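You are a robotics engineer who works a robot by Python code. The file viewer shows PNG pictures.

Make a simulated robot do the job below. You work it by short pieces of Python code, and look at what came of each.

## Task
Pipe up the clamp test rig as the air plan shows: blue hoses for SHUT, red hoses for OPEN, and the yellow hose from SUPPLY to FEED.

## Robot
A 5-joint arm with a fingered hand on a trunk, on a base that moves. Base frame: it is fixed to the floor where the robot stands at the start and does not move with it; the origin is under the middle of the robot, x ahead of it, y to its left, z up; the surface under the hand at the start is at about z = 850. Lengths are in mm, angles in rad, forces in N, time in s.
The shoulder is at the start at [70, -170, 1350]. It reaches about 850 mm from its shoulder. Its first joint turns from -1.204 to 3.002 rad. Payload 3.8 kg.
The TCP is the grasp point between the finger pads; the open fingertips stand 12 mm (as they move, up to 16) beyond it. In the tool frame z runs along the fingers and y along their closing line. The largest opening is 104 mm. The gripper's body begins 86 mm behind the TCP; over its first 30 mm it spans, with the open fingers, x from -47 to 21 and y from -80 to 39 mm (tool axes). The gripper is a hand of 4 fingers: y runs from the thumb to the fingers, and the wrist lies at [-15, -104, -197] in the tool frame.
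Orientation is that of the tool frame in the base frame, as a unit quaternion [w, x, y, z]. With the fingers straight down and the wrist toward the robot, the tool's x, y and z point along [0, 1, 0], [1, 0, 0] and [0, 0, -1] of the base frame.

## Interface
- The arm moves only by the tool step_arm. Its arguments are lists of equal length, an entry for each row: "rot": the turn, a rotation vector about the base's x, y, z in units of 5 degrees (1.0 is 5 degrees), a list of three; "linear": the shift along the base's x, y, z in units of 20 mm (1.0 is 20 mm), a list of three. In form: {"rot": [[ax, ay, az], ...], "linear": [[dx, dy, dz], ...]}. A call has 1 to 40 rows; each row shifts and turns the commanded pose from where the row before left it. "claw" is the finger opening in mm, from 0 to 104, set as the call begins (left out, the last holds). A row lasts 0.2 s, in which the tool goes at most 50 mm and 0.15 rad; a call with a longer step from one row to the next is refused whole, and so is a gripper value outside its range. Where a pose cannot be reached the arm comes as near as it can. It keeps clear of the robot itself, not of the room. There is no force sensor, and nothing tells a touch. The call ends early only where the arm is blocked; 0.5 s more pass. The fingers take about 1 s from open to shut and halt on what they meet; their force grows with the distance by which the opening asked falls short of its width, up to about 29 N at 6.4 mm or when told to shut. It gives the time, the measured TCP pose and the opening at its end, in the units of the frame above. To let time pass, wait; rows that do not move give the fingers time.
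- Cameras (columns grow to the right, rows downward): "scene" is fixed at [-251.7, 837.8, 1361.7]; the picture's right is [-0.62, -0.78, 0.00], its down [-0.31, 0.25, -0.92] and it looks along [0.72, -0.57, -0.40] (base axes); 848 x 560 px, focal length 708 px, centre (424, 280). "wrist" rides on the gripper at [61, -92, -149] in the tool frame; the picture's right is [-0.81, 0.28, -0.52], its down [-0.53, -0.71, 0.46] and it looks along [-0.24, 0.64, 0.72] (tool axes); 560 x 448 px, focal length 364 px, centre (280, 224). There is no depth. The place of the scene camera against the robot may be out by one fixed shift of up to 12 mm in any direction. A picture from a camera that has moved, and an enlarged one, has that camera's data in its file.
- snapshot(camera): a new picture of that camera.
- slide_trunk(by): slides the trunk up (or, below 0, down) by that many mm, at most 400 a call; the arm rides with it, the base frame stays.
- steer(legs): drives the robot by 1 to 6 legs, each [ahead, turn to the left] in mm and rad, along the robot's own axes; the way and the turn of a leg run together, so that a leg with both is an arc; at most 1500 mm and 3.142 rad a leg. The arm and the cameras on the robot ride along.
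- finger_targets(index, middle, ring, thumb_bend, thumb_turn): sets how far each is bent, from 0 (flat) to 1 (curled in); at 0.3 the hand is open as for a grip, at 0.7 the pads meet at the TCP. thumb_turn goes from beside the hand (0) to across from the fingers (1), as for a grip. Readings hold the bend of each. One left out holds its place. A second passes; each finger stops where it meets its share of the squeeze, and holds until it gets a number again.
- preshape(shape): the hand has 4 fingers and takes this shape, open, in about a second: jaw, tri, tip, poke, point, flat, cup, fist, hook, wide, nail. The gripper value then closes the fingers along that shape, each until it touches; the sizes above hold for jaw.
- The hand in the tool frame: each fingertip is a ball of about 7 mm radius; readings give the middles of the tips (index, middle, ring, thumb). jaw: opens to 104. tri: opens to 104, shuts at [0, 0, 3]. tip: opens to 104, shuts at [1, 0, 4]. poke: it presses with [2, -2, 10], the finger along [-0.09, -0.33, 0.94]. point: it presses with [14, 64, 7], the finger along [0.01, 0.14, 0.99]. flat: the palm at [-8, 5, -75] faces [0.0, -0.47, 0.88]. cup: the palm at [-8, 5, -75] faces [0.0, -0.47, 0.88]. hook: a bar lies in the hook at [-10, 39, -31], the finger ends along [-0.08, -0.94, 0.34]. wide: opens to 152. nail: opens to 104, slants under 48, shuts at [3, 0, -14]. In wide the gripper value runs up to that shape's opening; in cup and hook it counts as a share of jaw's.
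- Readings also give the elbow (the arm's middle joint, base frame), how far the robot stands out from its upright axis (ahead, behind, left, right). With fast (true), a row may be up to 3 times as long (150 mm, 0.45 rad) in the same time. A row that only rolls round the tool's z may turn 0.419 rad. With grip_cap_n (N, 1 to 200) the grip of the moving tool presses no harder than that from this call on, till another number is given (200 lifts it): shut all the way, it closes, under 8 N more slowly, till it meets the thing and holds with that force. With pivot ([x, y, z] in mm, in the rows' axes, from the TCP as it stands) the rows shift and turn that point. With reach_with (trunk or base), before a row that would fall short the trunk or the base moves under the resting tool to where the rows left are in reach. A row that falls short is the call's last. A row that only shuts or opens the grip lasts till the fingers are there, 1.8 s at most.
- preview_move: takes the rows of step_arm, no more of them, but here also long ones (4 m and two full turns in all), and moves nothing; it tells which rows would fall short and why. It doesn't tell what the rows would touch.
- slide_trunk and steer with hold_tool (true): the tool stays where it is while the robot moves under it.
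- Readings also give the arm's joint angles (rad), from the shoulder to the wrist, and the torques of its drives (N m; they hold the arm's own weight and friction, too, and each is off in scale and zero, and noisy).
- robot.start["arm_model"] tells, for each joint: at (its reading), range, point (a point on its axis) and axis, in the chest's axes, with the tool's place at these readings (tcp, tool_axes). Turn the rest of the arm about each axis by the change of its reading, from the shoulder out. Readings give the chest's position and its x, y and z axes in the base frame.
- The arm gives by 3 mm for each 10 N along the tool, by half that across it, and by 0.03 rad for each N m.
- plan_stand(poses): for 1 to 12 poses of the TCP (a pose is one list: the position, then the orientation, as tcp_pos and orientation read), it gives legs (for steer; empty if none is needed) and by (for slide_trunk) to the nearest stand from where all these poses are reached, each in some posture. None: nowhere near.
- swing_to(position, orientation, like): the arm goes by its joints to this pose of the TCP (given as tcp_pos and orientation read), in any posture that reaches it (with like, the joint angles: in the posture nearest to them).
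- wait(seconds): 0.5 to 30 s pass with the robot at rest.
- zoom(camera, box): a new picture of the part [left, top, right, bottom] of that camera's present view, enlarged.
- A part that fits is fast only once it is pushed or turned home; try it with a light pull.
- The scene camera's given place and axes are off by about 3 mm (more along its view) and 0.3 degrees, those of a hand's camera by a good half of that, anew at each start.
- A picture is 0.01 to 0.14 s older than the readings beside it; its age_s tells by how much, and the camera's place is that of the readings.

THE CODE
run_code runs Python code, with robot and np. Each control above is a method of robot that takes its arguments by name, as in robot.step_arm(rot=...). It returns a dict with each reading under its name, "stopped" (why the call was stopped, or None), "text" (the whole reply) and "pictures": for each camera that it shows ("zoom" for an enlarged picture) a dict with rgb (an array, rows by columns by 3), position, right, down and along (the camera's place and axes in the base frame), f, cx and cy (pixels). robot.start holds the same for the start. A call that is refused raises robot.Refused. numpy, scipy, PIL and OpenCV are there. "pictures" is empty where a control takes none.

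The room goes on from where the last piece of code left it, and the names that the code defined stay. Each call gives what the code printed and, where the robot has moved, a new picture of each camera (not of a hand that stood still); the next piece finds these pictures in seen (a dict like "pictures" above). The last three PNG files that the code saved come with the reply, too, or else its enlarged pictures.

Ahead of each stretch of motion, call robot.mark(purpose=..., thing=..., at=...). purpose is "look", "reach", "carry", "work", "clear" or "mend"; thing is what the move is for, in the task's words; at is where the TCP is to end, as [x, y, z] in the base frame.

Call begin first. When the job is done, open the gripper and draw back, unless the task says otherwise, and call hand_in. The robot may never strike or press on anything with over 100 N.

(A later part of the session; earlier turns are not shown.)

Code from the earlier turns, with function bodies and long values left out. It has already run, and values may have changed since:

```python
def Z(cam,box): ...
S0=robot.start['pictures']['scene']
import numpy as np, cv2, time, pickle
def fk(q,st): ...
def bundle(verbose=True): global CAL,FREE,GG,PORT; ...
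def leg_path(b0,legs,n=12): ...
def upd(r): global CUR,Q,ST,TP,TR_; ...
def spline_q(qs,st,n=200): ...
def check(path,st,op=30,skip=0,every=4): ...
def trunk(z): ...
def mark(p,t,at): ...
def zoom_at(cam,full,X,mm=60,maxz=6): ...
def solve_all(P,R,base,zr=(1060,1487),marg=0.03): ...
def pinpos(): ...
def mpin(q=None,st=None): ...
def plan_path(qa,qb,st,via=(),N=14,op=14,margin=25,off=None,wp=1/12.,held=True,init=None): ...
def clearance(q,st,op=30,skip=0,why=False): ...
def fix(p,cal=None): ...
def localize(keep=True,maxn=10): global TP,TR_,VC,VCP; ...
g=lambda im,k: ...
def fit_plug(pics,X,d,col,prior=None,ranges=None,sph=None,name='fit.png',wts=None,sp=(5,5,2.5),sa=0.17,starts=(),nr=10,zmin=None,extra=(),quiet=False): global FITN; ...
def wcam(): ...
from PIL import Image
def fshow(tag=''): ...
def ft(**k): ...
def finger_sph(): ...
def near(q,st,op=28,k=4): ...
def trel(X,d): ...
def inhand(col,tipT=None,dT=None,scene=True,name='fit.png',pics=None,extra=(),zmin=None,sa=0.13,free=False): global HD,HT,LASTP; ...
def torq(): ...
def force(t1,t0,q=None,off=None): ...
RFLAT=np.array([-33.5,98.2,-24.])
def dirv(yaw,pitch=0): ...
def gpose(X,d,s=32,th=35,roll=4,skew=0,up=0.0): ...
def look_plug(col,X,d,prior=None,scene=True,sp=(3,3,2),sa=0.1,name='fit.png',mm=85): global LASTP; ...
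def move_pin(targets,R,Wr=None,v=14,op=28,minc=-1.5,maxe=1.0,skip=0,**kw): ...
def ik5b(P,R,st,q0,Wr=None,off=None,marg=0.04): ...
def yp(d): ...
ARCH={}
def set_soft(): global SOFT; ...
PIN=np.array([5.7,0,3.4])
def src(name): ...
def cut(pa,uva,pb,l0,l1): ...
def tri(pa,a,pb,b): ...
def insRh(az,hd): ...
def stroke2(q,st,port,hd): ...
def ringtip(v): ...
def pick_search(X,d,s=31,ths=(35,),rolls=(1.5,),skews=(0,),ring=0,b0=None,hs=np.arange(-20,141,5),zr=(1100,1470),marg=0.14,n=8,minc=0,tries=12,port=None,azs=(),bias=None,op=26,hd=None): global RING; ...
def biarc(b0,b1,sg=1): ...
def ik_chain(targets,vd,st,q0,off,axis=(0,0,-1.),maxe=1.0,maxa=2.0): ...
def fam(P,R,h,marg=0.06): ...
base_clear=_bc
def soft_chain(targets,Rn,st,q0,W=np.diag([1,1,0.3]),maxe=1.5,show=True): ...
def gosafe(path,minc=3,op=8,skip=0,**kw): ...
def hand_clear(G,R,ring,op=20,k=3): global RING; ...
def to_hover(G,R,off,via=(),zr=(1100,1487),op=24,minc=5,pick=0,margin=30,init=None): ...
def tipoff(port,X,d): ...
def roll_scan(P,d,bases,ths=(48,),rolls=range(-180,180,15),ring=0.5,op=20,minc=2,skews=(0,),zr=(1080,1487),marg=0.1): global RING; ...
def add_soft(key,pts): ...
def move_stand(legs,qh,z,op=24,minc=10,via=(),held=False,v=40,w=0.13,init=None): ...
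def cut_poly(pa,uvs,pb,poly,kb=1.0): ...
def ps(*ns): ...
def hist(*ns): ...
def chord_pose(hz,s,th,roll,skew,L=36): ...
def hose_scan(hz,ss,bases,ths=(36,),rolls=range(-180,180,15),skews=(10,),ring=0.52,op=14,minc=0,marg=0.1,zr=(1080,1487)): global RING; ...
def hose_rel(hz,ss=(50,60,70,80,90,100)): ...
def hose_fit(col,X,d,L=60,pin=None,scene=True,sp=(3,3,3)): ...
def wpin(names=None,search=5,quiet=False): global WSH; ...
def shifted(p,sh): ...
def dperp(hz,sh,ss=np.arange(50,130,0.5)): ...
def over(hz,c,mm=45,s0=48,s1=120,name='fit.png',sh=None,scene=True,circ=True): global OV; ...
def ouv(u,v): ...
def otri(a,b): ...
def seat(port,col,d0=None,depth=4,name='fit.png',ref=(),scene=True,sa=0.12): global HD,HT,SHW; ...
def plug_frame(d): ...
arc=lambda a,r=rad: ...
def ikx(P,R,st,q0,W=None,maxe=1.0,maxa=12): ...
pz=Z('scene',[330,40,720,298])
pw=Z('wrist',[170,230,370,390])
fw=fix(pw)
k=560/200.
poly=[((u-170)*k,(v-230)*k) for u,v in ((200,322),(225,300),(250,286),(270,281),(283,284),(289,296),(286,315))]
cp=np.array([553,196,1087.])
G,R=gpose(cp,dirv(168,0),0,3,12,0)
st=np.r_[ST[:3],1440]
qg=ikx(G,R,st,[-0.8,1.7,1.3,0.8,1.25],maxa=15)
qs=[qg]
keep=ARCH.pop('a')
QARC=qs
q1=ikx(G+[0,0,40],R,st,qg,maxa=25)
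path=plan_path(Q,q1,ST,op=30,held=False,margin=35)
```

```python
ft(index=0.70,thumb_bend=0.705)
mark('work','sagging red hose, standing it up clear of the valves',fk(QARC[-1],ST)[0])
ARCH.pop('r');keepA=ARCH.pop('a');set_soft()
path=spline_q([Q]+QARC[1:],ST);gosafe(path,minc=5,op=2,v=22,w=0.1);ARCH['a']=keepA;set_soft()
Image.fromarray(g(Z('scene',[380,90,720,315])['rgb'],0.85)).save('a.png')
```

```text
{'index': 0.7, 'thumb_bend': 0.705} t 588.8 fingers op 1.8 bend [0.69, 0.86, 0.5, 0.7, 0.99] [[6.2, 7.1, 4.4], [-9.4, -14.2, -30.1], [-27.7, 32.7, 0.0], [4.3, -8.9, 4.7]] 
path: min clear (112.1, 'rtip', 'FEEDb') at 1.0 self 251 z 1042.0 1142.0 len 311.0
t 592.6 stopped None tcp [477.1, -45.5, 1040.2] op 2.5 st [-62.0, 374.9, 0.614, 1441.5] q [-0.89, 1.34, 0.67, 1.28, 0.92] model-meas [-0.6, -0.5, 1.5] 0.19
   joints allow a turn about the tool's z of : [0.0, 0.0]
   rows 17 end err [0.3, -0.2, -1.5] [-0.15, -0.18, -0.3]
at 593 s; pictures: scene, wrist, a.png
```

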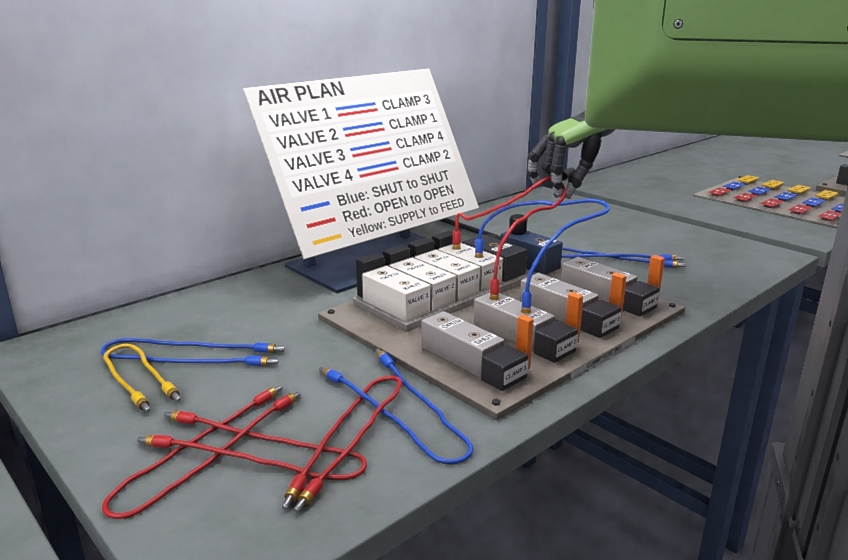

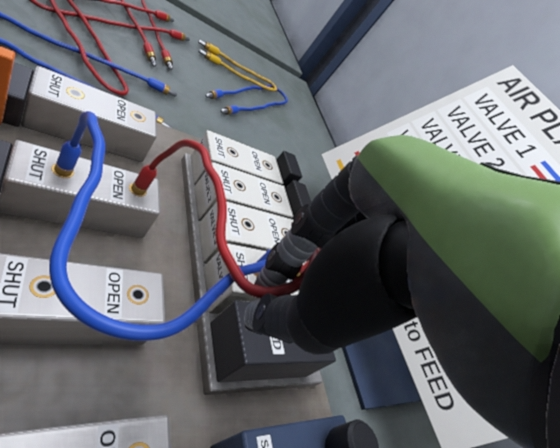

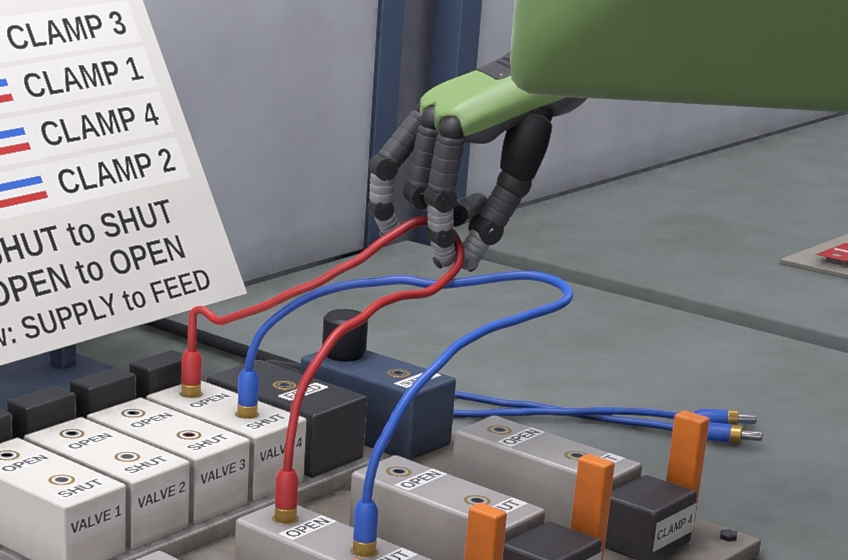

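```python
ARCH.pop('a');set_soft()
path=spline_q([Q]+QARC[::-1][1:6],ST);gosafe(path,minc=5,op=2,v=25,w=0.1)
mark('clear','red hose',pinpos()+[0,0,75])
ft(index=0.6,thumb_bend=0.62);trunk(1484)
R=fk(Q,ST)[1];q=ikx(pinpos()+[-5,15,35],R,ST,Q,maxa=20);gosafe(spline_q([Q,q],ST),minc=3,op=24,v=25)
pz=Z('scene',[330,40,720,298]);Image.fromarray(g(pz['rgb'],0.85)).save('a.png')
```

```text
path: min clear (112.3, 'rtip', 'FEEDb') at 0.0 self 251 z 1042.0 1145.0 len 194.0
t 595.2 stopped None tcp [529.2, 93.5, 1145.2] op 2.6 st [-61.5, 376.4, 0.614, 1442.3] q [-0.76, 1.55, 0.85, 1.44, 1.29] model-meas [-0.1, 0.8, -0.6] 0.13
   joints allow a turn about the tool's z of : [0.0, 0.0]
   rows 11 end err [0.1, 0.3, 2.6] [-0.12, 0.1, 0.05]
{'index': 0.6, 'thumb_bend': 0.62} t 596.1 fingers op 23.8 bend [0.6, 0.86, 0.5, 0.62, 0.99] [[5.7, 20.5, 5.1], [-9.4, -14.2, -30.1], [-27.7, 32.7, 0.0], [4.4, -19.2, 2.7]] 
t 597.3 stopped None tcp [530.2, 91.6, 1184.4] op 23.9 st [-59.9, 375.4, 0.615, 1481.4] q [-0.75, 1.55, 0.84, 1.44, 1.29] model-meas [0.2, 1.6, 0.6] 0.21
path: min clear (211.7, 'ttip', 'plugV4S') at 0.0 self 258 z 1185.0 1219.0 len 37.0
t 598.7 stopped None tcp [524.5, 107.9, 1221.0] op 23.9 st [-61.7, 374.8, 0.615, 1481.1] q [-0.72, 1.59, 0.83, 1.56, 1.37] model-meas [0.0, -1.2, -1.6] 0.08
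   joints allow a turn about the tool's z of : [0.0, 0.0]
   rows 4 end err [-0.8, 2.6, 2.7] [-0.15, 0.07, -0.04]
at 599 s; pictures: scene, wrist, a.png
```

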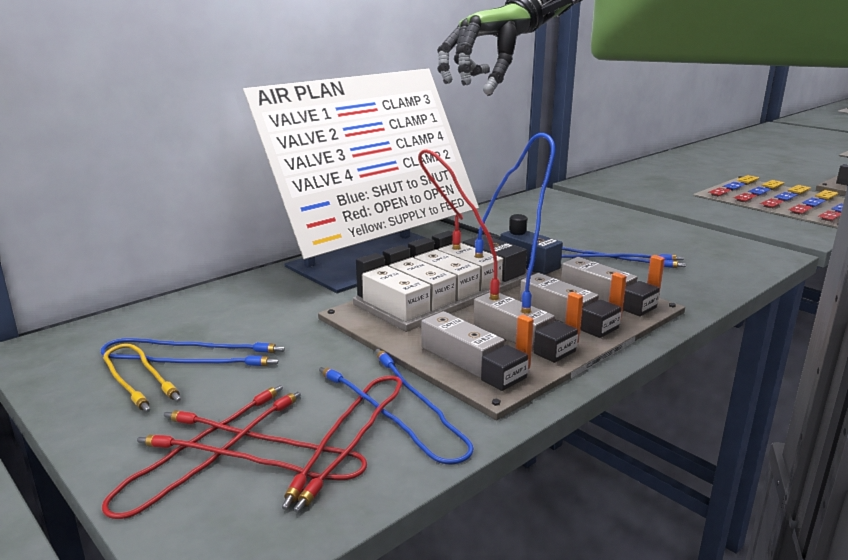

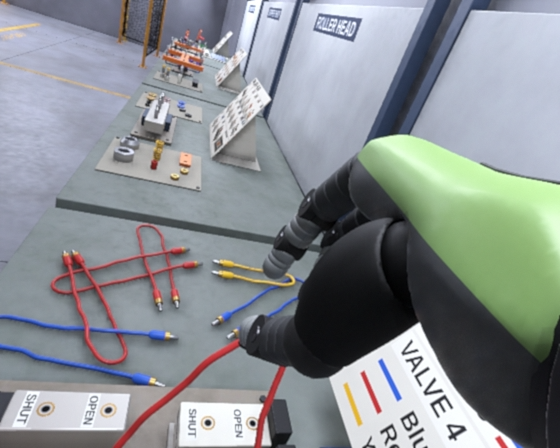

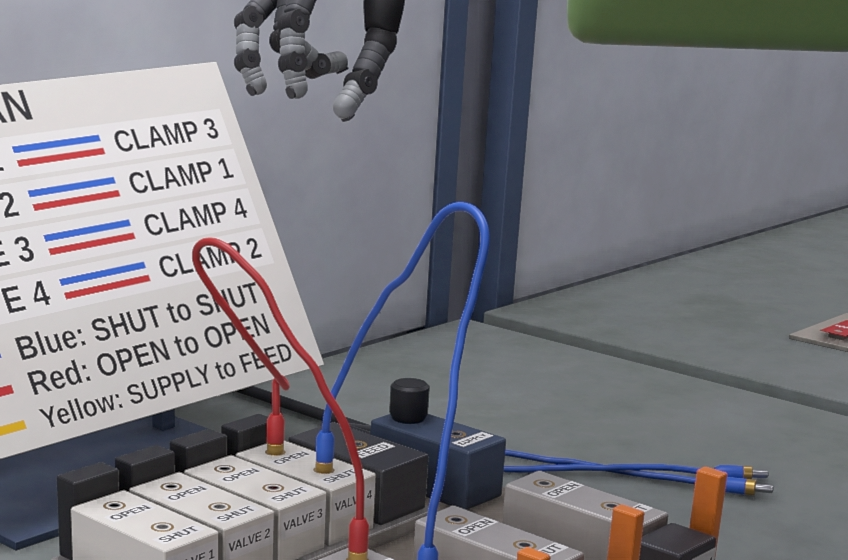

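```python
ARCH['a']=keepA
add_soft('r',[(444,130,941),(445,134,990),(465,148,1050),(505,160,1095),(530,165,1115),(552,168,1126),(572,158,1108),(574,120,1050),(582,90,1010),(605,55,995),(613,61,975),(613,61,957)])
print(src('pick_search')[1]);print(src('fit_plug')[1][:600])
def flatfit(col,X,yaw,name=None,pics=None):
    d=dirv(yaw,0);X=np.array([X[0],X[1],858.])
    pics=pics or [zoom_at('scene',S0,X-d*25,80)]
    X,d=fit_plug(pics,X,d,col,lambda X,d:[((X-d*28)[2]-858)/0.15,d[2]/0.04],None,None,name,sp=(4,4,1),sa=0.12);return X,d
XY2,dY2=flatfit('yellow',(552,590),180,'fit.png');XY1,dY1=flatfit('yellow',(552,629),180)
```

```text
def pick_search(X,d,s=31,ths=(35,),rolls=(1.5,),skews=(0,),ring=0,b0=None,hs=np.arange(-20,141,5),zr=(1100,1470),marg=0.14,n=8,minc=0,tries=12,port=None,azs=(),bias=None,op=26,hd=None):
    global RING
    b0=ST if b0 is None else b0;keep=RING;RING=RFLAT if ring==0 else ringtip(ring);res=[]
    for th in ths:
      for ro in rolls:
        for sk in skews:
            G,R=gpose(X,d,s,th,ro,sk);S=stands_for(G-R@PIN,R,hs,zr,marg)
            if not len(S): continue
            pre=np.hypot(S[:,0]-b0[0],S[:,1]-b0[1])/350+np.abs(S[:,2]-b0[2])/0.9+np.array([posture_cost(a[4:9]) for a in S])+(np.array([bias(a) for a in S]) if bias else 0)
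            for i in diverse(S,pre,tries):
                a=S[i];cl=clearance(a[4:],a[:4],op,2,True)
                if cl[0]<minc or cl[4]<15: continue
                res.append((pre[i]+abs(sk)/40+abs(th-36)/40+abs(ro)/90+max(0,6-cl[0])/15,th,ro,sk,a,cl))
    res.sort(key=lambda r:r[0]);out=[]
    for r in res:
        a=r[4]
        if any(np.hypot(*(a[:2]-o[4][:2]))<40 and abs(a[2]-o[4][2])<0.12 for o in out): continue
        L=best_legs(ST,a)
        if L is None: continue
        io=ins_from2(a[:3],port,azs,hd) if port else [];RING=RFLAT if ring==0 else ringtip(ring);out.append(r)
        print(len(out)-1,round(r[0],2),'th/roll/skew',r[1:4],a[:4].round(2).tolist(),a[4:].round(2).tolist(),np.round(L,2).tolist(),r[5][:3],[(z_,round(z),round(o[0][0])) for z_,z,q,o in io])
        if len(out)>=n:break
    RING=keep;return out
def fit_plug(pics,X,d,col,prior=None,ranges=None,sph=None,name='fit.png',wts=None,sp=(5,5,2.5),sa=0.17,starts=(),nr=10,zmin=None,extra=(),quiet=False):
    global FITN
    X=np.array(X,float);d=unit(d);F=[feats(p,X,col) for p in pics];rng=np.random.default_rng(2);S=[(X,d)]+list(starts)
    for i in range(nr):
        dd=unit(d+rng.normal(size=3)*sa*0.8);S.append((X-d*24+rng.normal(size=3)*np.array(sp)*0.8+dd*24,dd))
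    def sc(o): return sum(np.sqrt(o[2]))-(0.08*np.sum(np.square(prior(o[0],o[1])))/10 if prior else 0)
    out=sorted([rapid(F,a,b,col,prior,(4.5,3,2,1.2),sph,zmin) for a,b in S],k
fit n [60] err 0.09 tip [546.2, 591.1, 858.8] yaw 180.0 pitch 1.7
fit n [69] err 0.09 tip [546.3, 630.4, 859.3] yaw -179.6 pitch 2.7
at 599 s; pictures: fit.png
```

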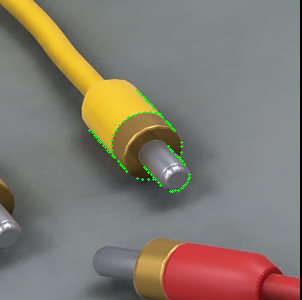

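```python
code='''
def tilt_family(P,d,b,ths=(15,25,35,48),roll=0,skew=0,zr=(1080,1487)):
    o=[]
    for th in ths:
        G,R=gpose(np.array(P,float)+[0,0,35*(th>40)],d,0,th,roll,skew)
        o.append([(th,round(z),q.round(2).tolist()) for q,z in solve_all(G-R@PIN,R,b,zr,0.1)])
    return o
'''
exec(code);open('lib66.py','w').write(code)
dflat=dirv(180,0);out=pick_search(XY2,dflat,s=36,ths=(32,),rolls=(1,),n=6,tries=25,minc=-1)
for r in out:
    print(r[4][:3].round(2));[print('    ',a) for a in tilt_family(XY2-dflat*36,dflat,r[4][:3])]
```

```text
0 1.01 th/roll/skew (32, 1, 0) [14.27, 423.32, 1.05, 1103.26] [-0.75, 1.95, 1.35, 1.03, 1.94] [[90.17, -0.09], [0.0, 0.53]] (3.6, 'rtip', 'table') []
1 1.06 th/roll/skew (32, 1, 0) [-39.63, 396.45, 1.22, 1108.05] [-0.8, 1.82, 1.0, 1.25, 1.92] [[31.05, 0.32], [0.0, 0.28]] (3.6, 'rtip', 'table') []
2 1.52 th/roll/skew (32, 1, 0) [-28.44, 396.29, 1.4, 1199.76] [-0.9, 1.57, 0.9, 1.22, 1.78] [[39.61, -0.08], [0.0, 0.86]] (3.6, 'rtip', 'table') []
[ 14.27 423.32   1.05]
     [(15, 1197, [-0.86, 1.93, 1.54, 0.57, 1.68])]
     [(25, 1150, [-0.82, 1.95, 1.42, 0.84, 1.83])]
     [(35, 1081, [-0.73, 1.97, 1.32, 1.11, 2.0])]
     []
[-39.63 396.45   1.22]
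     [(15, 1214, [-0.91, 1.78, 1.23, 0.76, 1.66])]
     [(25, 1160, [-0.86, 1.81, 1.1, 1.04, 1.81])]
     [(35, 1082, [-0.78, 1.84, 0.95, 1.34, 1.99])]
     []
[-28.44 396.29   1.4 ]
     [(15, 1284, [-0.96, 1.52, 1.13, 0.76, 1.54])]
     [(25, 1239, [-0.94, 1.56, 1.0, 1.03, 1.68])]
     [(35, 1182, [-0.89, 1.59, 0.86, 1.3, 1.83])]
     [(48, 1122, [-0.78, 1.62, 0.69, 1.65, 2.07])]
at 599 s; pictures: none, as the robot has not moved
```

```python
for b in ((-61,375,0.615),(-28,396,1.4),(0,380,1.1),(30,300,1.5),(-100,450,0.3)):
    b=np.array(b,float);print(b,'base clear',base_clear(b[:1],b[1:2],b[2:]).round())
    for yaw in range(0,241,30):
        row=[]
        for th in (0,20,35,50):
            G,R=gpose(np.array([580,585,859.+35*(th>40)]),dirv(yaw,0),0,th,0,0)
            row.append([round(z) for q,z in solve_all(G-R@PIN,R,b,(1060,1487),0.1)])
        if any(row): print('   ',yaw,row)
```

```text
[-61.   375.     0.61] base clear [122.]
    90 [[], [1142], [], []]
[-28.  396.    1.4] base clear [39.]
    0 [[], [1464], [], []]
    30 [[], [1428], [1320], []]
    60 [[], [1416], [], []]
    90 [[], [1362, 1371], [], []]
    120 [[], [1395], [1407], [1425]]
    150 [[1364], [], [1300], [1282]]
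    180 [[1338], [1269], [1190], [1119]]
    210 [[1291], [], [1071], []]
[  0.  380.    1.1] base clear [86.]
    60 [[], [1217], [1187], [1150]]
    90 [[1316], [1407], [1367, 1209], []]
    120 [[], [1241], [], [1274]]
    150 [[1246], [1222], [1183], [1163]]
    180 [[1225], [1157], [], []]
    210 [[1182], [], [], []]
    240 [[1133], [], [], []]
[ 30.  300.    1.5] base clear [81.]
    0 [[], [1432], [], []]
    30 [[], [1371], [], []]
    60 [[1446], [1374], [1283], [1238]]
    90 [[1447], [1388], [], []]
    120 [[], [1373], [1435], [1472]]
    150 [[1339], [], [1321], [1320]]
    180 [[], [1287], [1226], [1184]]
    210 [[1299], [1219], [1121], []]
[-100.   450.     0.3] base clear [85.]
    90 [[], [1341], [], []]
at 599 s; pictures: none, as the robot has not moved
```

```python
code='''
def tilt_ik(P,d,th,st,q0,wyaw=0.35,wroll=0.5):
    """posture with the pinch at P and the hand tilted back by th from the line d; yaw and roll give way"""
    G,R=gpose(np.array(P,float),d,0,th,0,0);y=R[:,1];n=np.cross(d,y);W=np.array([y,d*wroll,n*wyaw])
    q,e,er=ik5b(G,R,st,np.array(q0,float),W,PIN,0.08);Rr=fk(q,st)[1];dT=Rr.T@d
    return q,e,dict(th=round(np.degrees(np.arctan2(dT[2],dT[0]))),side=round(np.degrees(np.arcsin(dT[1]))),roll=round(np.degrees(np.arcsin(Rr[2,1]))))
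'''
exec(code);open('lib66.py','a').write(code)
Pp=XY2-dflat*36;Pp[2]=859;RING=RFLAT
for L in (-60,0,50,100):
  for ph in (0.75,0.9,1.05):
    b=leg_path(ST,[[L,ph]],10)[-1][:3];bc=base_clear(b[:1],b[1:2],b[2:])[0]
    G,R=gpose(Pp,dflat,0,20,0,0)
    for q,z in solve_all(G-R@PIN,R,b,(1100,1487),0.12):
        st=np.r_[b,z];q2,e,inf=tilt_ik(Pp+[0,0,38],dflat,50,st,q)
        print(L,ph,b.round(2),round(bc),round(z),q.round(2),clearance(q,st,22,2,True)[:3],q2.round(2),round(e,1),inf)
```

```text
-60 0.9 [-89.82 324.08   1.51] 89 1164 [-0.89  1.62  0.66  1.22  1.79] (11.8, 'rtip', 'table') [-0.65  1.46  0.53  1.35  2.31] 0.0 {'th': 47, 'side': -26, 'roll': -1}
-60 1.05 [-85.65 322.76   1.66] 53 1196 [-0.91  1.44  0.49  1.3   1.73] (11.8, 'rtip', 'table') [-0.66  1.31  0.27  1.47  2.27] 0.0 {'th': 47, 'side': -28, 'roll': -2}
0 0.75 [-61.7  374.8    1.36] 74 1203 [-0.91  1.67  0.96  1.02  1.72] (11.8, 'rtip', 'table') [-0.71  1.48  0.84  1.17  2.23] 0.0 {'th': 47, 'side': -26, 'roll': -1}
0 0.9 [-61.7  374.8    1.51] 36 1244 [-0.94  1.48  0.8   1.08  1.64] (11.8, 'rtip', 'table') [-0.72  1.32  0.61  1.29  2.15] 0.0 {'th': 47, 'side': -26, 'roll': -1}
0 1.05 [-61.7  374.8    1.66] -4 1265 [-0.94  1.31  0.6   1.2   1.59] (11.8, 'rtip', 'table') [-0.72  1.19  0.33  1.43  2.14] 0.0 {'th': 47, 'side': -27, 'roll': -3}
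50 0.75 [-34.88 415.62   1.36] 29 1258 [-0.96  1.56  1.05  0.92  1.6 ] (11.8, 'rtip', 'table') [-0.77  1.38  0.89  1.14  2.1 ] 0.0 {'th': 47, 'side': -25, 'roll': -2}
50 0.9 [-38.26 417.07   1.51] -7 1288 [-0.97  1.37  0.87  1.02  1.53] (11.8, 'rtip', 'table') [-0.77  1.22  0.63  1.28  2.05] 0.0 {'th': 47, 'side': -25, 'roll': -2}
50 1.05 [-41.75 418.16   1.66] -35 1303 [-0.96  1.21  0.65  1.16  1.49] (11.8, 'rtip', 'table') [-0.76  1.1   0.35  1.42  2.05] 0.0 {'th': 47, 'side': -27, 'roll': -4}
100 0.75 [ -8.07 456.43   1.36] -17 1298 [-1.    1.46  1.11  0.86  1.49] (11.8, 'rtip', 'table') [-0.83  1.29  0.92  1.13  1.99] 0.0 {'th': 47, 'side': -24, 'roll': -2}
100 0.9 [-14.83 459.33   1.51] -35 1323 [-1.01  1.28  0.91  0.98  1.43] (11.8, 'rtip', 'table') [-0.81  1.14  0.65  1.28  1.95] 0.0 {'th': 47, 'side': -25, 'roll': -2}
100 1.05 [-21.79 461.53   1.66] -35 1332 [-0.98  1.12  0.67  1.14  1.4 ] (11.8, 'rtip', 'table') [-0.8   1.02  0.36  1.42  1.97] 0.0 {'th': 47, 'side': -27, 'roll': -6}
at 599 s; pictures: none, as the robot has not moved
```

```python
legs=[[0,0.76]];b=leg_path(ST,legs,10)[-1][:3];G,R=gpose(Pp,dflat,0,20,0,0)
qg,zg=solve_all(G-R@PIN,R,b,(1100,1487),0.12)[0];st=np.r_[b,zg];qh=ikx(G+[0,0,55],R,st,qg,maxa=20);print(qg.round(2),qh.round(2),zg)
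mark('reach','yellow hose plug',G)
RING=RFLAT;ft(index=0.605,thumb_bend=0.61,thumb_turn=0.965,ring=0.0)
move_stand(legs,qh,zg)
upd(robot.wait(seconds=0.5));fshow()
XY2,dY2=look_plug('yellow',XY2,dY2,None)
```

```text
[-0.92  1.65  0.95  1.02  1.71] [-0.89  1.7   0.82  1.27  1.78] 1206.3247630016403
{'index': 0.605, 'thumb_bend': 0.61, 'thumb_turn': 0.965, 'ring': 0.0} t 600.0 fingers op 25.2 bend [0.6, 0.86, 0.09, 0.6, 0.99] [[5.7, 20.5, 5.1], [-9.4, -14.2, -30.1], [-33.0, 88.2, -16.1], [3.4, -19.8, 2.9]] 
path: min clear (82.2, 'itip', 'arch') at 1.0 self 256 z 1189.0 1219.0 len 52.0
drive clear 60 base 72 trunk way 55 hand [ 554.   88. 1189.] [582. 591. 914.]
t 602.4 stopped None tcp [559.3, 82.5, 1188.5] op 25.2 st [-61.7, 374.5, 0.615, 1481.1] q [-0.89, 1.7, 0.82, 1.27, 1.78] model-meas [-0.4, 0.4, 0.1] 0.18
   joints allow a turn about the tool's z of : [0.0, 0.0]
   rows 9 end err [0.1, -1.8, -2.0] [0.14, -0.12, 0.19]
t 605.1 stopped None tcp [591.7, 589.1, 1188.3] op 25.2 st [-61.6, 375.3, 1.369, 1481.1] q [-0.89, 1.7, 0.82, 1.27, 1.78] model-meas [-1.1, -1.4, 0.7] 0.15
t 608.8 stopped None tcp [591.4, 588.4, 914.5] op 25.2 st [-60.4, 375.7, 1.369, 1209.5] q [-0.89, 1.7, 0.82, 1.27, 1.78] model-meas [-0.0, -0.7, 1.8] 0.07
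 t 609.3 fingers op 25.2 bend [0.6, 0.86, 0.0, 0.6, 0.99] [[5.7, 20.5, 5.1], [-9.4, -14.2, -30.1], [-32.5, 98.1, -25.1], [3.4, -19.8, 2.9]] 
fit n [32, 42] err 0.12 tip [549.6, 590.6, 857.6] yaw -177.9 pitch -3.0
  theta 28.9 side 1.0 {'i': [37.1, 17.0, 52.6], 'm': [68.0, -17.1, 76.1], 'r': [83.8, 95.4, 60.5], 't': [40.9, -23.2, 53.4]} op 25.2
at 609 s; pictures: scene, wrist, fit.png
```

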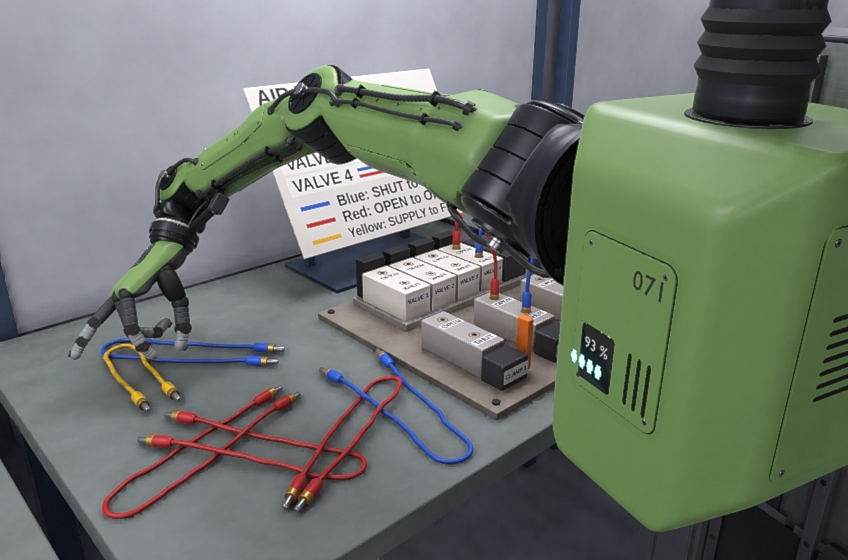

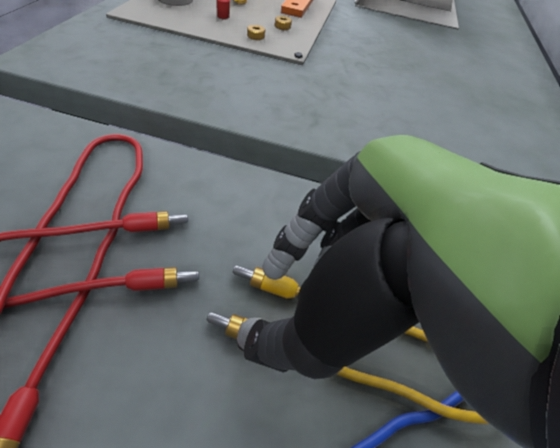

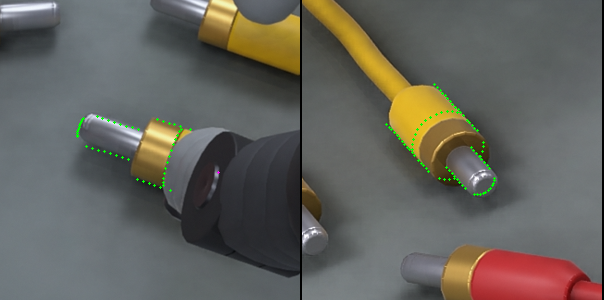

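```python
XY2=np.array([546.6,591.0,858.5]);dY2=dirv(180.5,1)
G,R=gpose(XY2,dflat,36,20,0,0);G[2]=866
move_pin([G+[0,0,20],G],R,v=15,op=25,minc=1)
Xw,dw=fit_plug([zoom_at('wrist',wcam(),XY2-dY2*20,85)],XY2,dY2,'yellow',lambda X,d:[((X-d*28)[2]-858)/0.3,(d[2]-0.02)/0.02],None,finger_sph(),None,sp=(3,3,1),sa=0.05);trel(Xw,dw);trel(XY2,dY2)
PP=over(lambda s:(XY2-dY2*s,),G,mm=36,s0=0,s1=60)
```

```text
end err 0.0 [-0.  -0.8 -0.5] [('ttip', 'table', 9.8), ('itip', 'table', 10.0), ('rtip', 'table', 20.5)]
path: min clear (9.8, 'ttip', 'table') at 1.0 self 256 z 869.0 916.0 len 47.0
t 611.0 stopped None tcp [587.6, 591.4, 867.9] op 25.2 st [-60.3, 375.8, 1.369, 1209.0] q [-0.92, 1.66, 0.94, 1.04, 1.72] model-meas [2.0, -0.6, 0.9] 0.03
   joints allow a turn about the tool's z of : [0.0, 0.0]
   rows 6 end err [-1.5, 0.3, 0.8] [-0.14, -0.03, -0.08]
fit n [39] err 0.2 tip [549.1, 592.4, 857.6] yaw -179.3 pitch -0.8
  theta 21.5 side -0.2 {'i': [31.5, 19.1, 7.1], 'm': [58.4, -15.7, 34.3], 'r': [78.3, 96.5, 21.2], 't': [34.3, -21.2, 8.3]} op 25.2
  theta 19.7 side -0.0 {'i': [33.7, 20.5, 7.2], 'm': [59.8, -14.2, 35.3], 'r': [79.9, 98.1, 22.8], 't': [36.6, -19.8, 8.5]} op 25.2
at 611 s; pictures: scene, wrist, fit.png
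```

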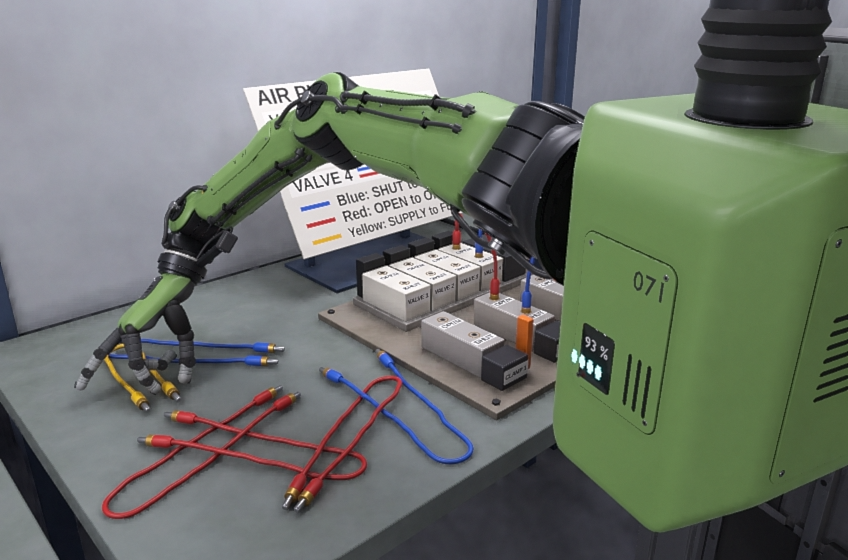

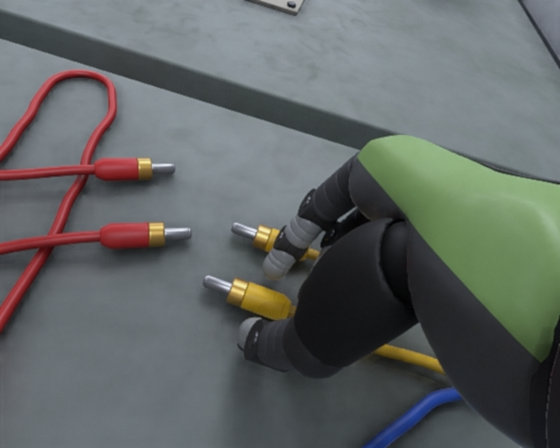

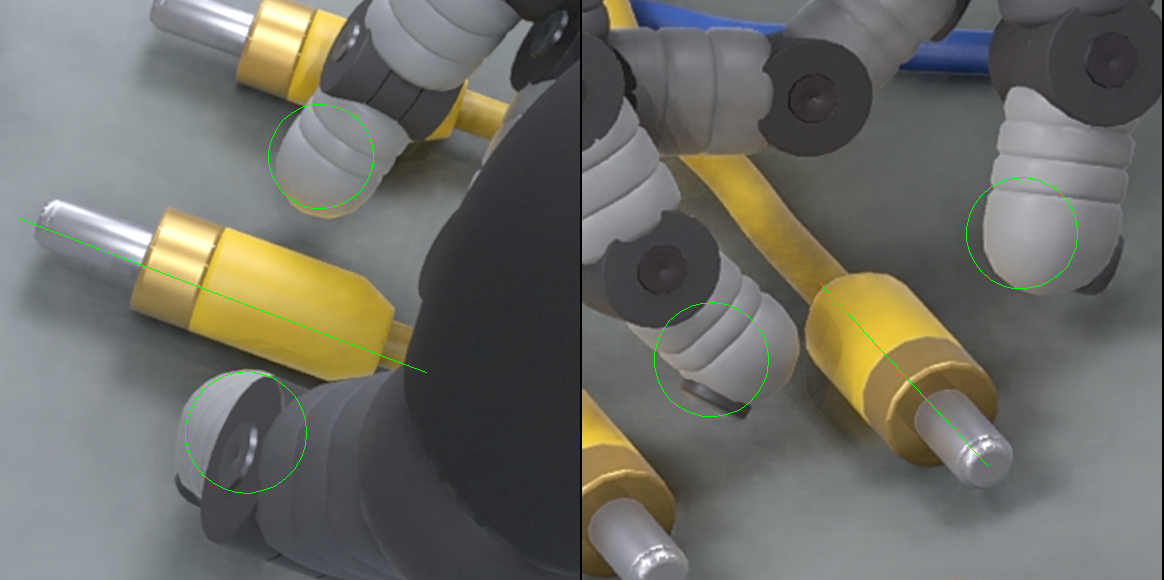

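```python
TREF=torq();P0_=pinpos()
move_pin([P0_+[2.5,2,-3],P0_+[2.5,2,-7.5]],R,v=5,op=25,minc=-3)
print(force(torq(),TREF)[0],pinpos()-P0_)
PP=over(lambda s:(XY2-dY2*s,),G,mm=36,s0=0,s1=60,sh=np.array([-2.5,-2.5,0]))
```

```text
end err 0.0 [0.  0.8 0.5] [('ttip', 'table', 1.7), ('itip', 'table', 1.8), ('idip', 'table', 12.8)]
path: min clear (1.7, 'ttip', 'table') at 1.0 self 257 z 861.0 869.0 len 9.0
t 611.9 stopped None tcp [591.4, 592.0, 861.5] op 24.9 st [-60.7, 375.7, 1.369, 1209.0] q [-0.92, 1.66, 0.96, 1.0, 1.71] model-meas [1.0, 0.3, 1.0] 0.14
   joints allow a turn about the tool's z of : [0.0, 0.0]
   rows 2 end err [1.3, -1.3, 0.9] [-0.18, 0.16, -0.06]
[ 1.2 -0.5  5.2] [ 3.83  0.72 -6.56]
at 612 s; pictures: scene, wrist, fit.png
```

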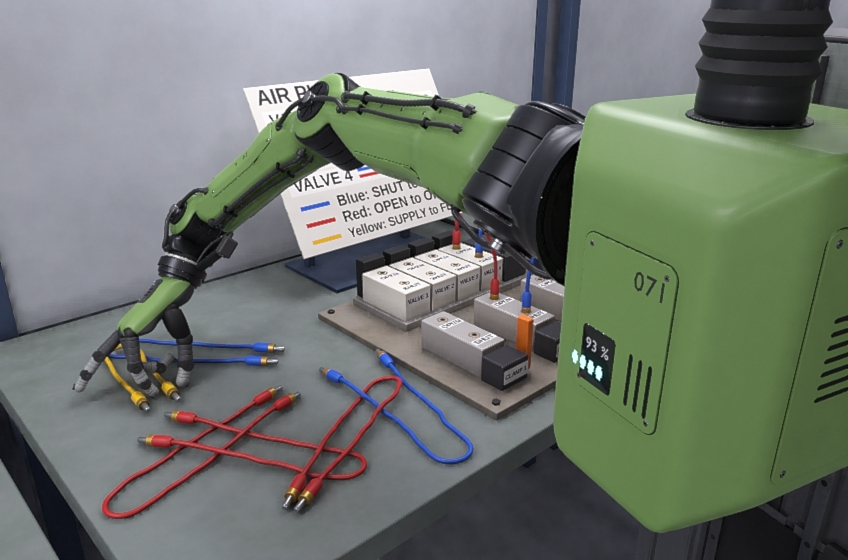

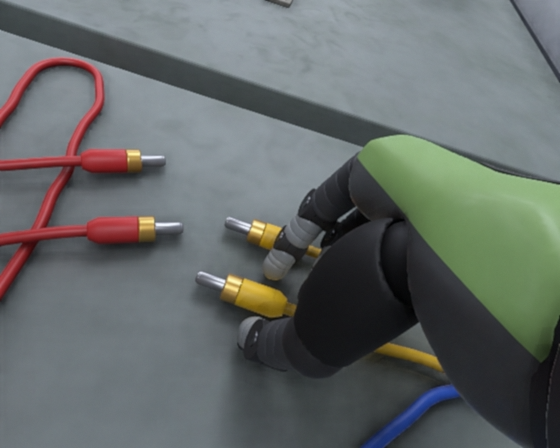

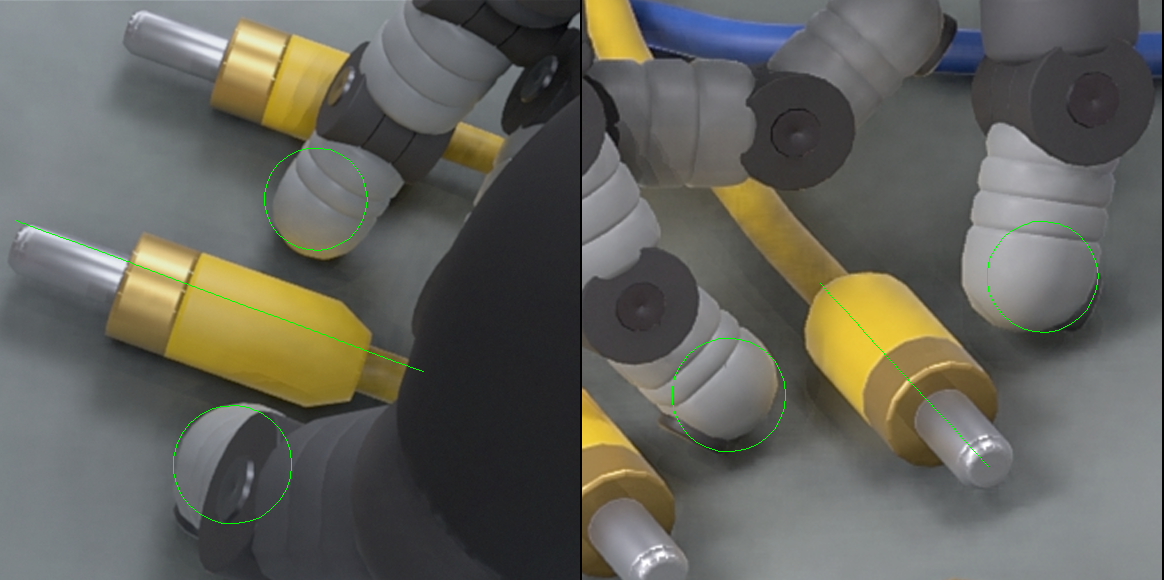

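```python
ft(index=0.66,thumb_bend=0.67);upd(robot.wait(seconds=0.5));fshow()
mark('carry','yellow hose to FEED',PORT['FEED']+[0,0,60])
P0_=pinpos();move_pin([P0_+[0,0,6],P0_+[0,0,13]],TR_,v=8,op=12,minc=-3)
upd(robot.wait(seconds=0.5));fshow()
X,d=inhand('yellow',TR_.T@(XY2+[1,1,12]-TP),TR_.T@dY2,free=True,name=None)
PP=over(lambda s:(X-d*s,),pinpos(),mm=36,s0=0,s1=60)
```

```text
{'index': 0.66, 'thumb_bend': 0.67} t 613.2 fingers op 9.7 bend [0.65, 0.86, 0.0, 0.68, 0.99] [[7.6, 10.6, 4.6], [-9.4, -14.2, -30.1], [-32.5, 98.1, -25.1], [6.5, -14.3, 4.7]] 
 t 613.7 fingers op 10.1 bend [0.66, 0.86, 0.0, 0.68, 0.98] [[7.6, 10.6, 4.6], [-9.4, -14.2, -30.1], [-32.5, 98.1, -25.1], [7.0, -15.1, 4.1]] 
end err 0.0 [-0.1 -1.6 -0.9] [('ttip', 'table', 14.8), ('itip', 'table', 14.9), ('rtip', 'table', 25.4)]
path: min clear (1.8, 'ttip', 'table') at 0.0 self 257 z 862.0 874.0 len 13.0
t 614.8 stopped None tcp [592.6, 592.3, 872.8] op 10.2 st [-60.7, 375.9, 1.369, 1208.0] q [-0.91, 1.67, 0.93, 1.06, 1.72] model-meas [0.0, 0.4, 0.7] 0.16
   joints allow a turn about the tool's z of : [0.0, 0.0]
   rows 3 end err [1.5, -1.4, -1.7] [0.17, -0.09, 0.04]
 t 615.3 fingers op 10.2 bend [0.67, 0.86, 0.0, 0.67, 0.98] [[7.3, 8.9, 5.4], [-9.4, -14.2, -30.1], [-32.5, 98.1, -25.1], [6.7, -16.5, 4.8]] 
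t 615.3 n [26, 42] tip [548.4, 585.1, 869.6] yaw/pitch -174 1.0 | theta 19.8 side -6.0 op 10.2 s/y/deep {'i': [36.4, 13.2, -1.4], 'm': [61.6, -13.0, -28.8], 'r': [93.2, 96.7, -17.8], 't': [34.5, -12.1, -1.4]}
at 615 s; pictures: scene, wrist, fit.png
```

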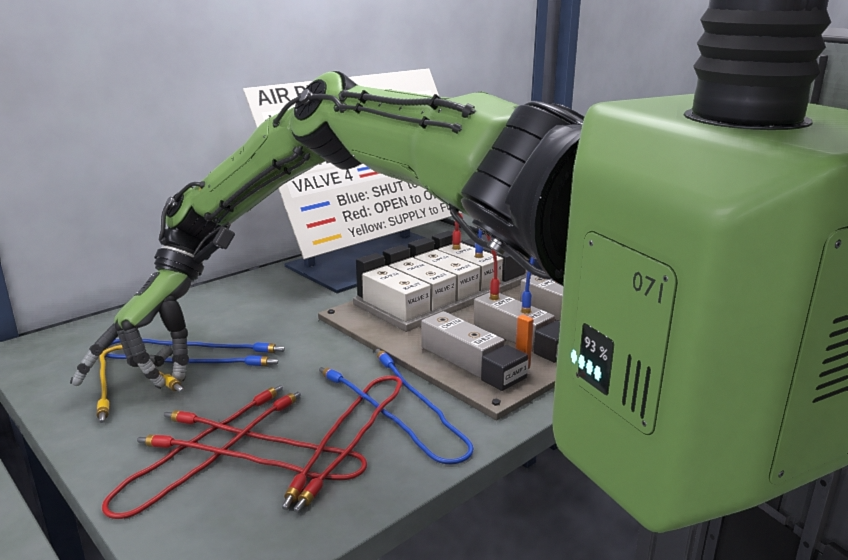

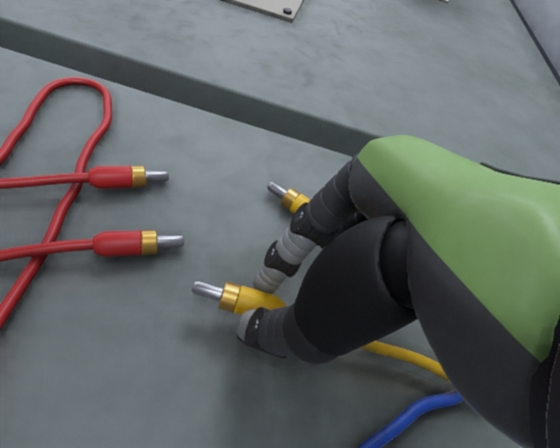

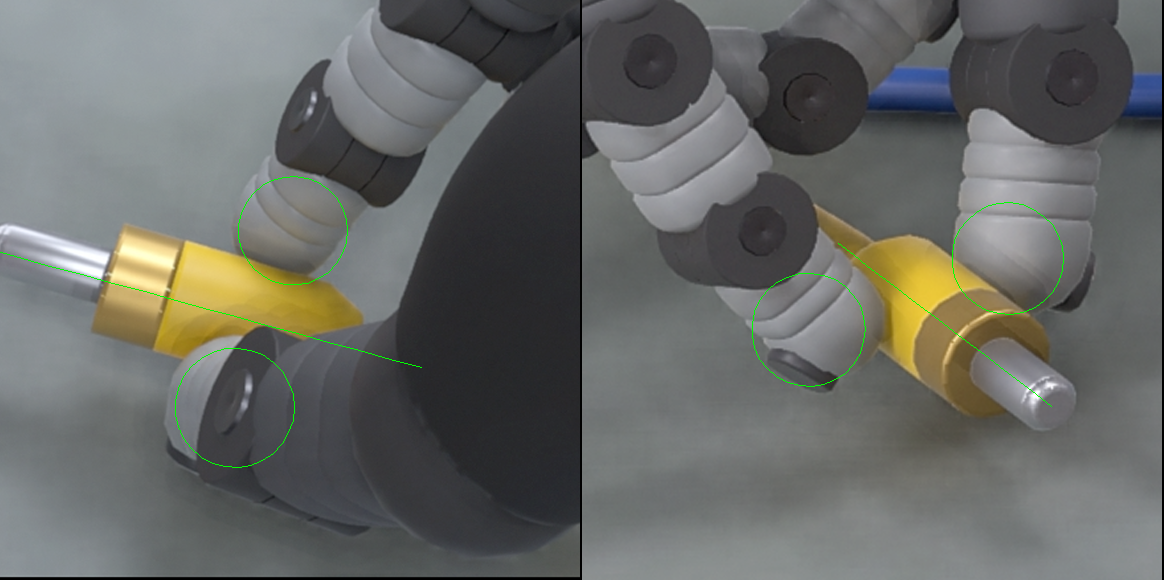

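```python
code='''
def tilt_to(P,d,th,n=4,v=14,wyaw=0.35,minc=1,op=10):
    th0=np.degrees(np.arctan2((TR_.T@d)[2],(TR_.T@d)[0]));P0=mpin();off=mpin()-pinpos();qs=[Q]
    for u in np.linspace(0,1,n+1)[1:]:
        q,e,inf=tilt_ik(P0+(np.array(P)+off-P0)*min(1,u*1.3),d,th0+(th-th0)*u,ST,qs[-1],wyaw);qs.append(q);assert e<1,e
    print(inf,q.round(2));gosafe(spline_q(qs,ST),minc=minc,op=op,v=v,w=0.09,acc=5,v1=4)
'''
exec(code);open('lib66.py','a').write(code)
dh=dirv(-176,0);tilt_to(pinpos()+[0,0,25],dh,44)
X,d=inhand('yellow',TR_.T@(pinpos()+dirv(175,8)*35-TP),TR_.T@dirv(175,8),free=True,name=None,sa=0.2)
PP=over(lambda s:(X-d*s,),pinpos()-d*20,mm=60,s0=0,s1=90)
```

```text
{'th': 41, 'side': -25, 'roll': -2} [-0.78  1.54  0.86  1.14  2.14]
path: min clear (13.6, 'ttip', 'table') at 0.0 self 257 z 873.0 897.0 len 25.0
t 617.3 stopped None tcp [590.3, 591.2, 896.3] op 10.2 st [-60.9, 375.7, 1.369, 1208.4] q [-0.78, 1.54, 0.86, 1.14, 2.15] model-meas [0.9, -1.0, 0.3] 0.15
   joints allow a turn about the tool's z of : [0.0, 0.0]
   rows 9 end err [-1.1, 0.1, 0.8] [-0.01, 0.27, -0.11]
t 617.3 n [26, 60] tip [543.4, 597.2, 908.9] yaw/pitch 168 17.9 | theta 22.6 side -9.5 op 10.2 s/y/deep {'i': [41.5, 13.9, -0.4], 'm': [66.4, -14.0, -26.4], 'r': [104.1, 93.7, -14.3], 't': [40.6, -10.4, -0.4]}
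at 617 s; pictures: scene, wrist, fit.png
```

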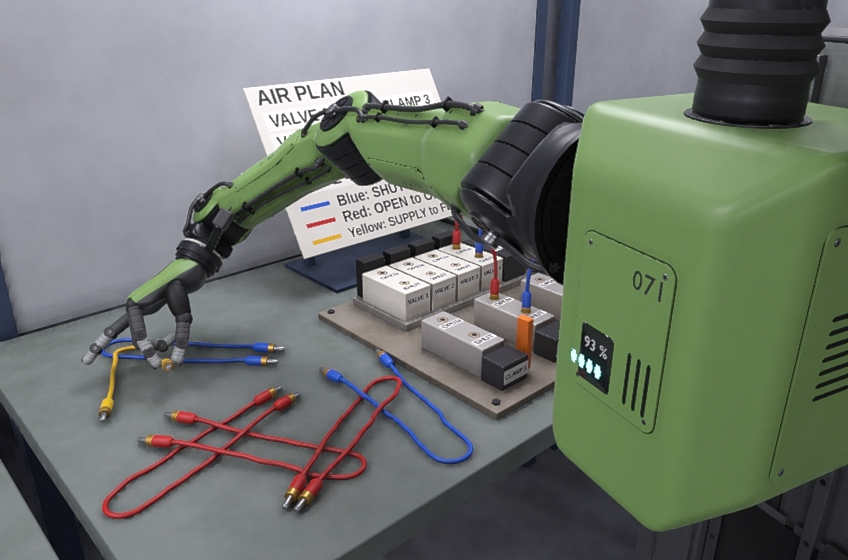

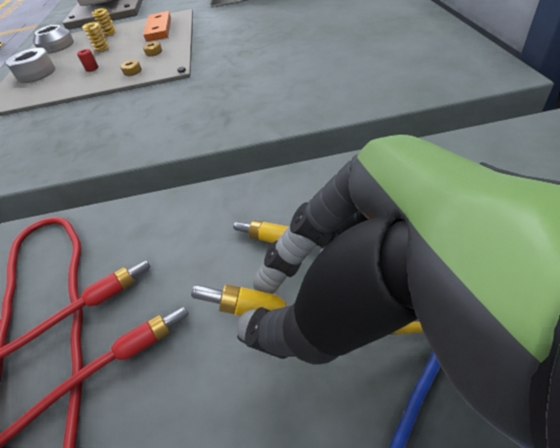

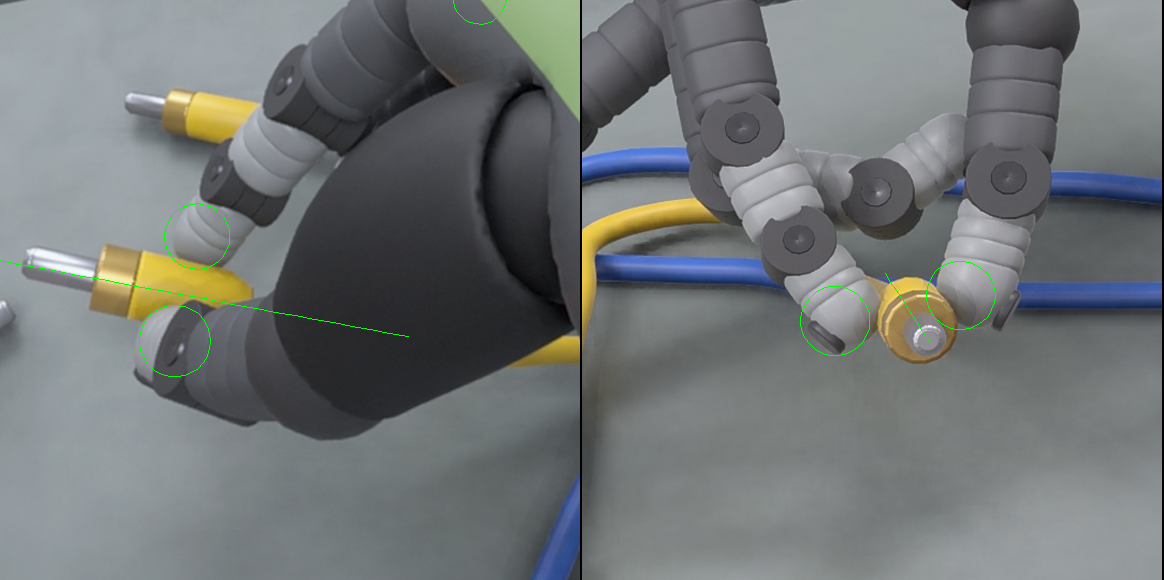

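```python
code='''
def tilt_ik(P,d,th,st,q0,wyaw=0.35,wroll=1.0,roll=0):
    G,R=gpose(np.array(P,float),d,0,th,roll,0);y=R[:,1];n=np.cross(d,y);W=np.array([y,d*wroll,n*wyaw])
    q,e,er=ik5b(G,R,st,np.array(q0,float),W,PIN,0.08);Rr=fk(q,st)[1];dT=Rr.T@d
    return q,e,dict(th=round(np.degrees(np.arctan2(dT[2],dT[0]))),side=round(np.degrees(np.arcsin(dT[1]))),roll=round(np.degrees(np.arcsin(Rr[2,1]))))
'''
exec(code);open('lib66.py','a').write(code)
dh=dirv(163,0);Pm=mpin();z0=Pm[2]+(859.3-pinpos()[2]);qs=[Q]
for z,ro in ((Pm[2]-14,1.5),(z0+6,3),(z0,3)):
    q,e,inf=tilt_ik([Pm[0],Pm[1],z],dh,43,ST,qs[-1],0.2,1.0,ro);qs.append(q);print(q.round(2),e,inf,near(q,ST,10,3))
mark('mend','yellow hose plug, levelling it in the pinch',fk(qs[-1],ST)[0])
TREF=torq();gosafe(spline_q(qs,ST),minc=-0.5,op=10,v=10,w=0.09,acc=5,v1=3);print(force(torq(),TREF)[0])
X,d=inhand('yellow',TR_.T@(pinpos()+dirv(165,3)*36-TP),TR_.T@dirv(165,3),free=True,name=None,sa=0.15)
PP=over(lambda s:(X-d*s,),pinpos()-d*20,mm=60,s0=0,s1=90)
```

```text
[-0.71  1.46  0.87  1.1   2.13] 0.003583638148788223 {'th': 43, 'side': -8, 'roll': 2} [('rtip', 'table', 20.3), ('ttip', 'table', 25.1), ('itip', 'table', 26.0)]
[-0.69  1.4   0.89  1.03  2.11] 0.00497151671292335 {'th': 43, 'side': -11, 'roll': 3} [('rtip', 'table', 4.5), ('ttip', 'table', 6.7), ('itip', 'table', 8.2)]
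[-0.68  1.39  0.9   1.01  2.11] 0.005471599768158572 {'th': 43, 'side': -13, 'roll': 3} [('rtip', 'table', -1.5), ('ttip', 'table', 0.7), ('itip', 'table', 2.2)]
path: min clear (-1.5, 'rtip', 'table') at 1.0 self 253 z 858.0 897.0 len 38.0
Traceback (most recent call last):
  File "code380", line 12, in <module>
    TREF=torq();gosafe(spline_q(qs,ST),minc=-0.5,op=10,v=10,w=0.09,acc=5,v1=3);print(force(torq(),TREF)[0])
                ~~~~~~^^^^^^^^^^^^^^^^^^^^^^^^^^^^^^^^^^^^^^^^^^^^^^^^^^^^^^^^
RuntimeError: too close: not moved
at 617 s; pictures: none, as the robot has not moved
```

```python
qs[-1]=tilt_ik([Pm[0],Pm[1],z0+2],dh,43,ST,qs[-2],0.2,1.0,3)[0]
TREF=torq();gosafe(spline_q(qs,ST),minc=-0.5,op=10,v=10,w=0.09,acc=5,v1=3);print(force(torq(),TREF)[0])
X,d=inhand('yellow',TR_.T@(pinpos()+dirv(160,5)*36-TP),TR_.T@dirv(160,5),free=True,name=None,sa=0.15)
PP=over(lambda s:(X-d*s,),pinpos()-d*20,mm=60,s0=0,s1=90)
```

```text
path: min clear (0.5, 'rtip', 'table') at 1.0 self 254 z 860.0 897.0 len 36.0
t 619.0 stopped None tcp [590.8, 591.2, 862.9] op 7.8 st [-61.1, 375.1, 1.369, 1207.2] q [-0.68, 1.4, 0.89, 1.02, 2.11] model-meas [0.5, -1.7, -1.6] 0.08
   joints allow a turn about the tool's z of : [0.0, 0.0]
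   rows 6 end err [0.9, 0.7, 3.0] [0.15, -0.07, 0.33]
[1.8 0.  9.7]
t 619.0 n [20, 13] tip [557.4, 604.6, 854.2] yaw/pitch 141 -23.6 | theta 67.6 side 8.2 op 7.8 s/y/deep {'i': [26.0, 17.6, 3.1], 'm': [68.1, 0.2, 4.3], 'r': [56.2, 110.9, 32.0], 't': [31.8, -4.8, 3.1]}
at 619 s; pictures: scene, wrist, fit.png
```

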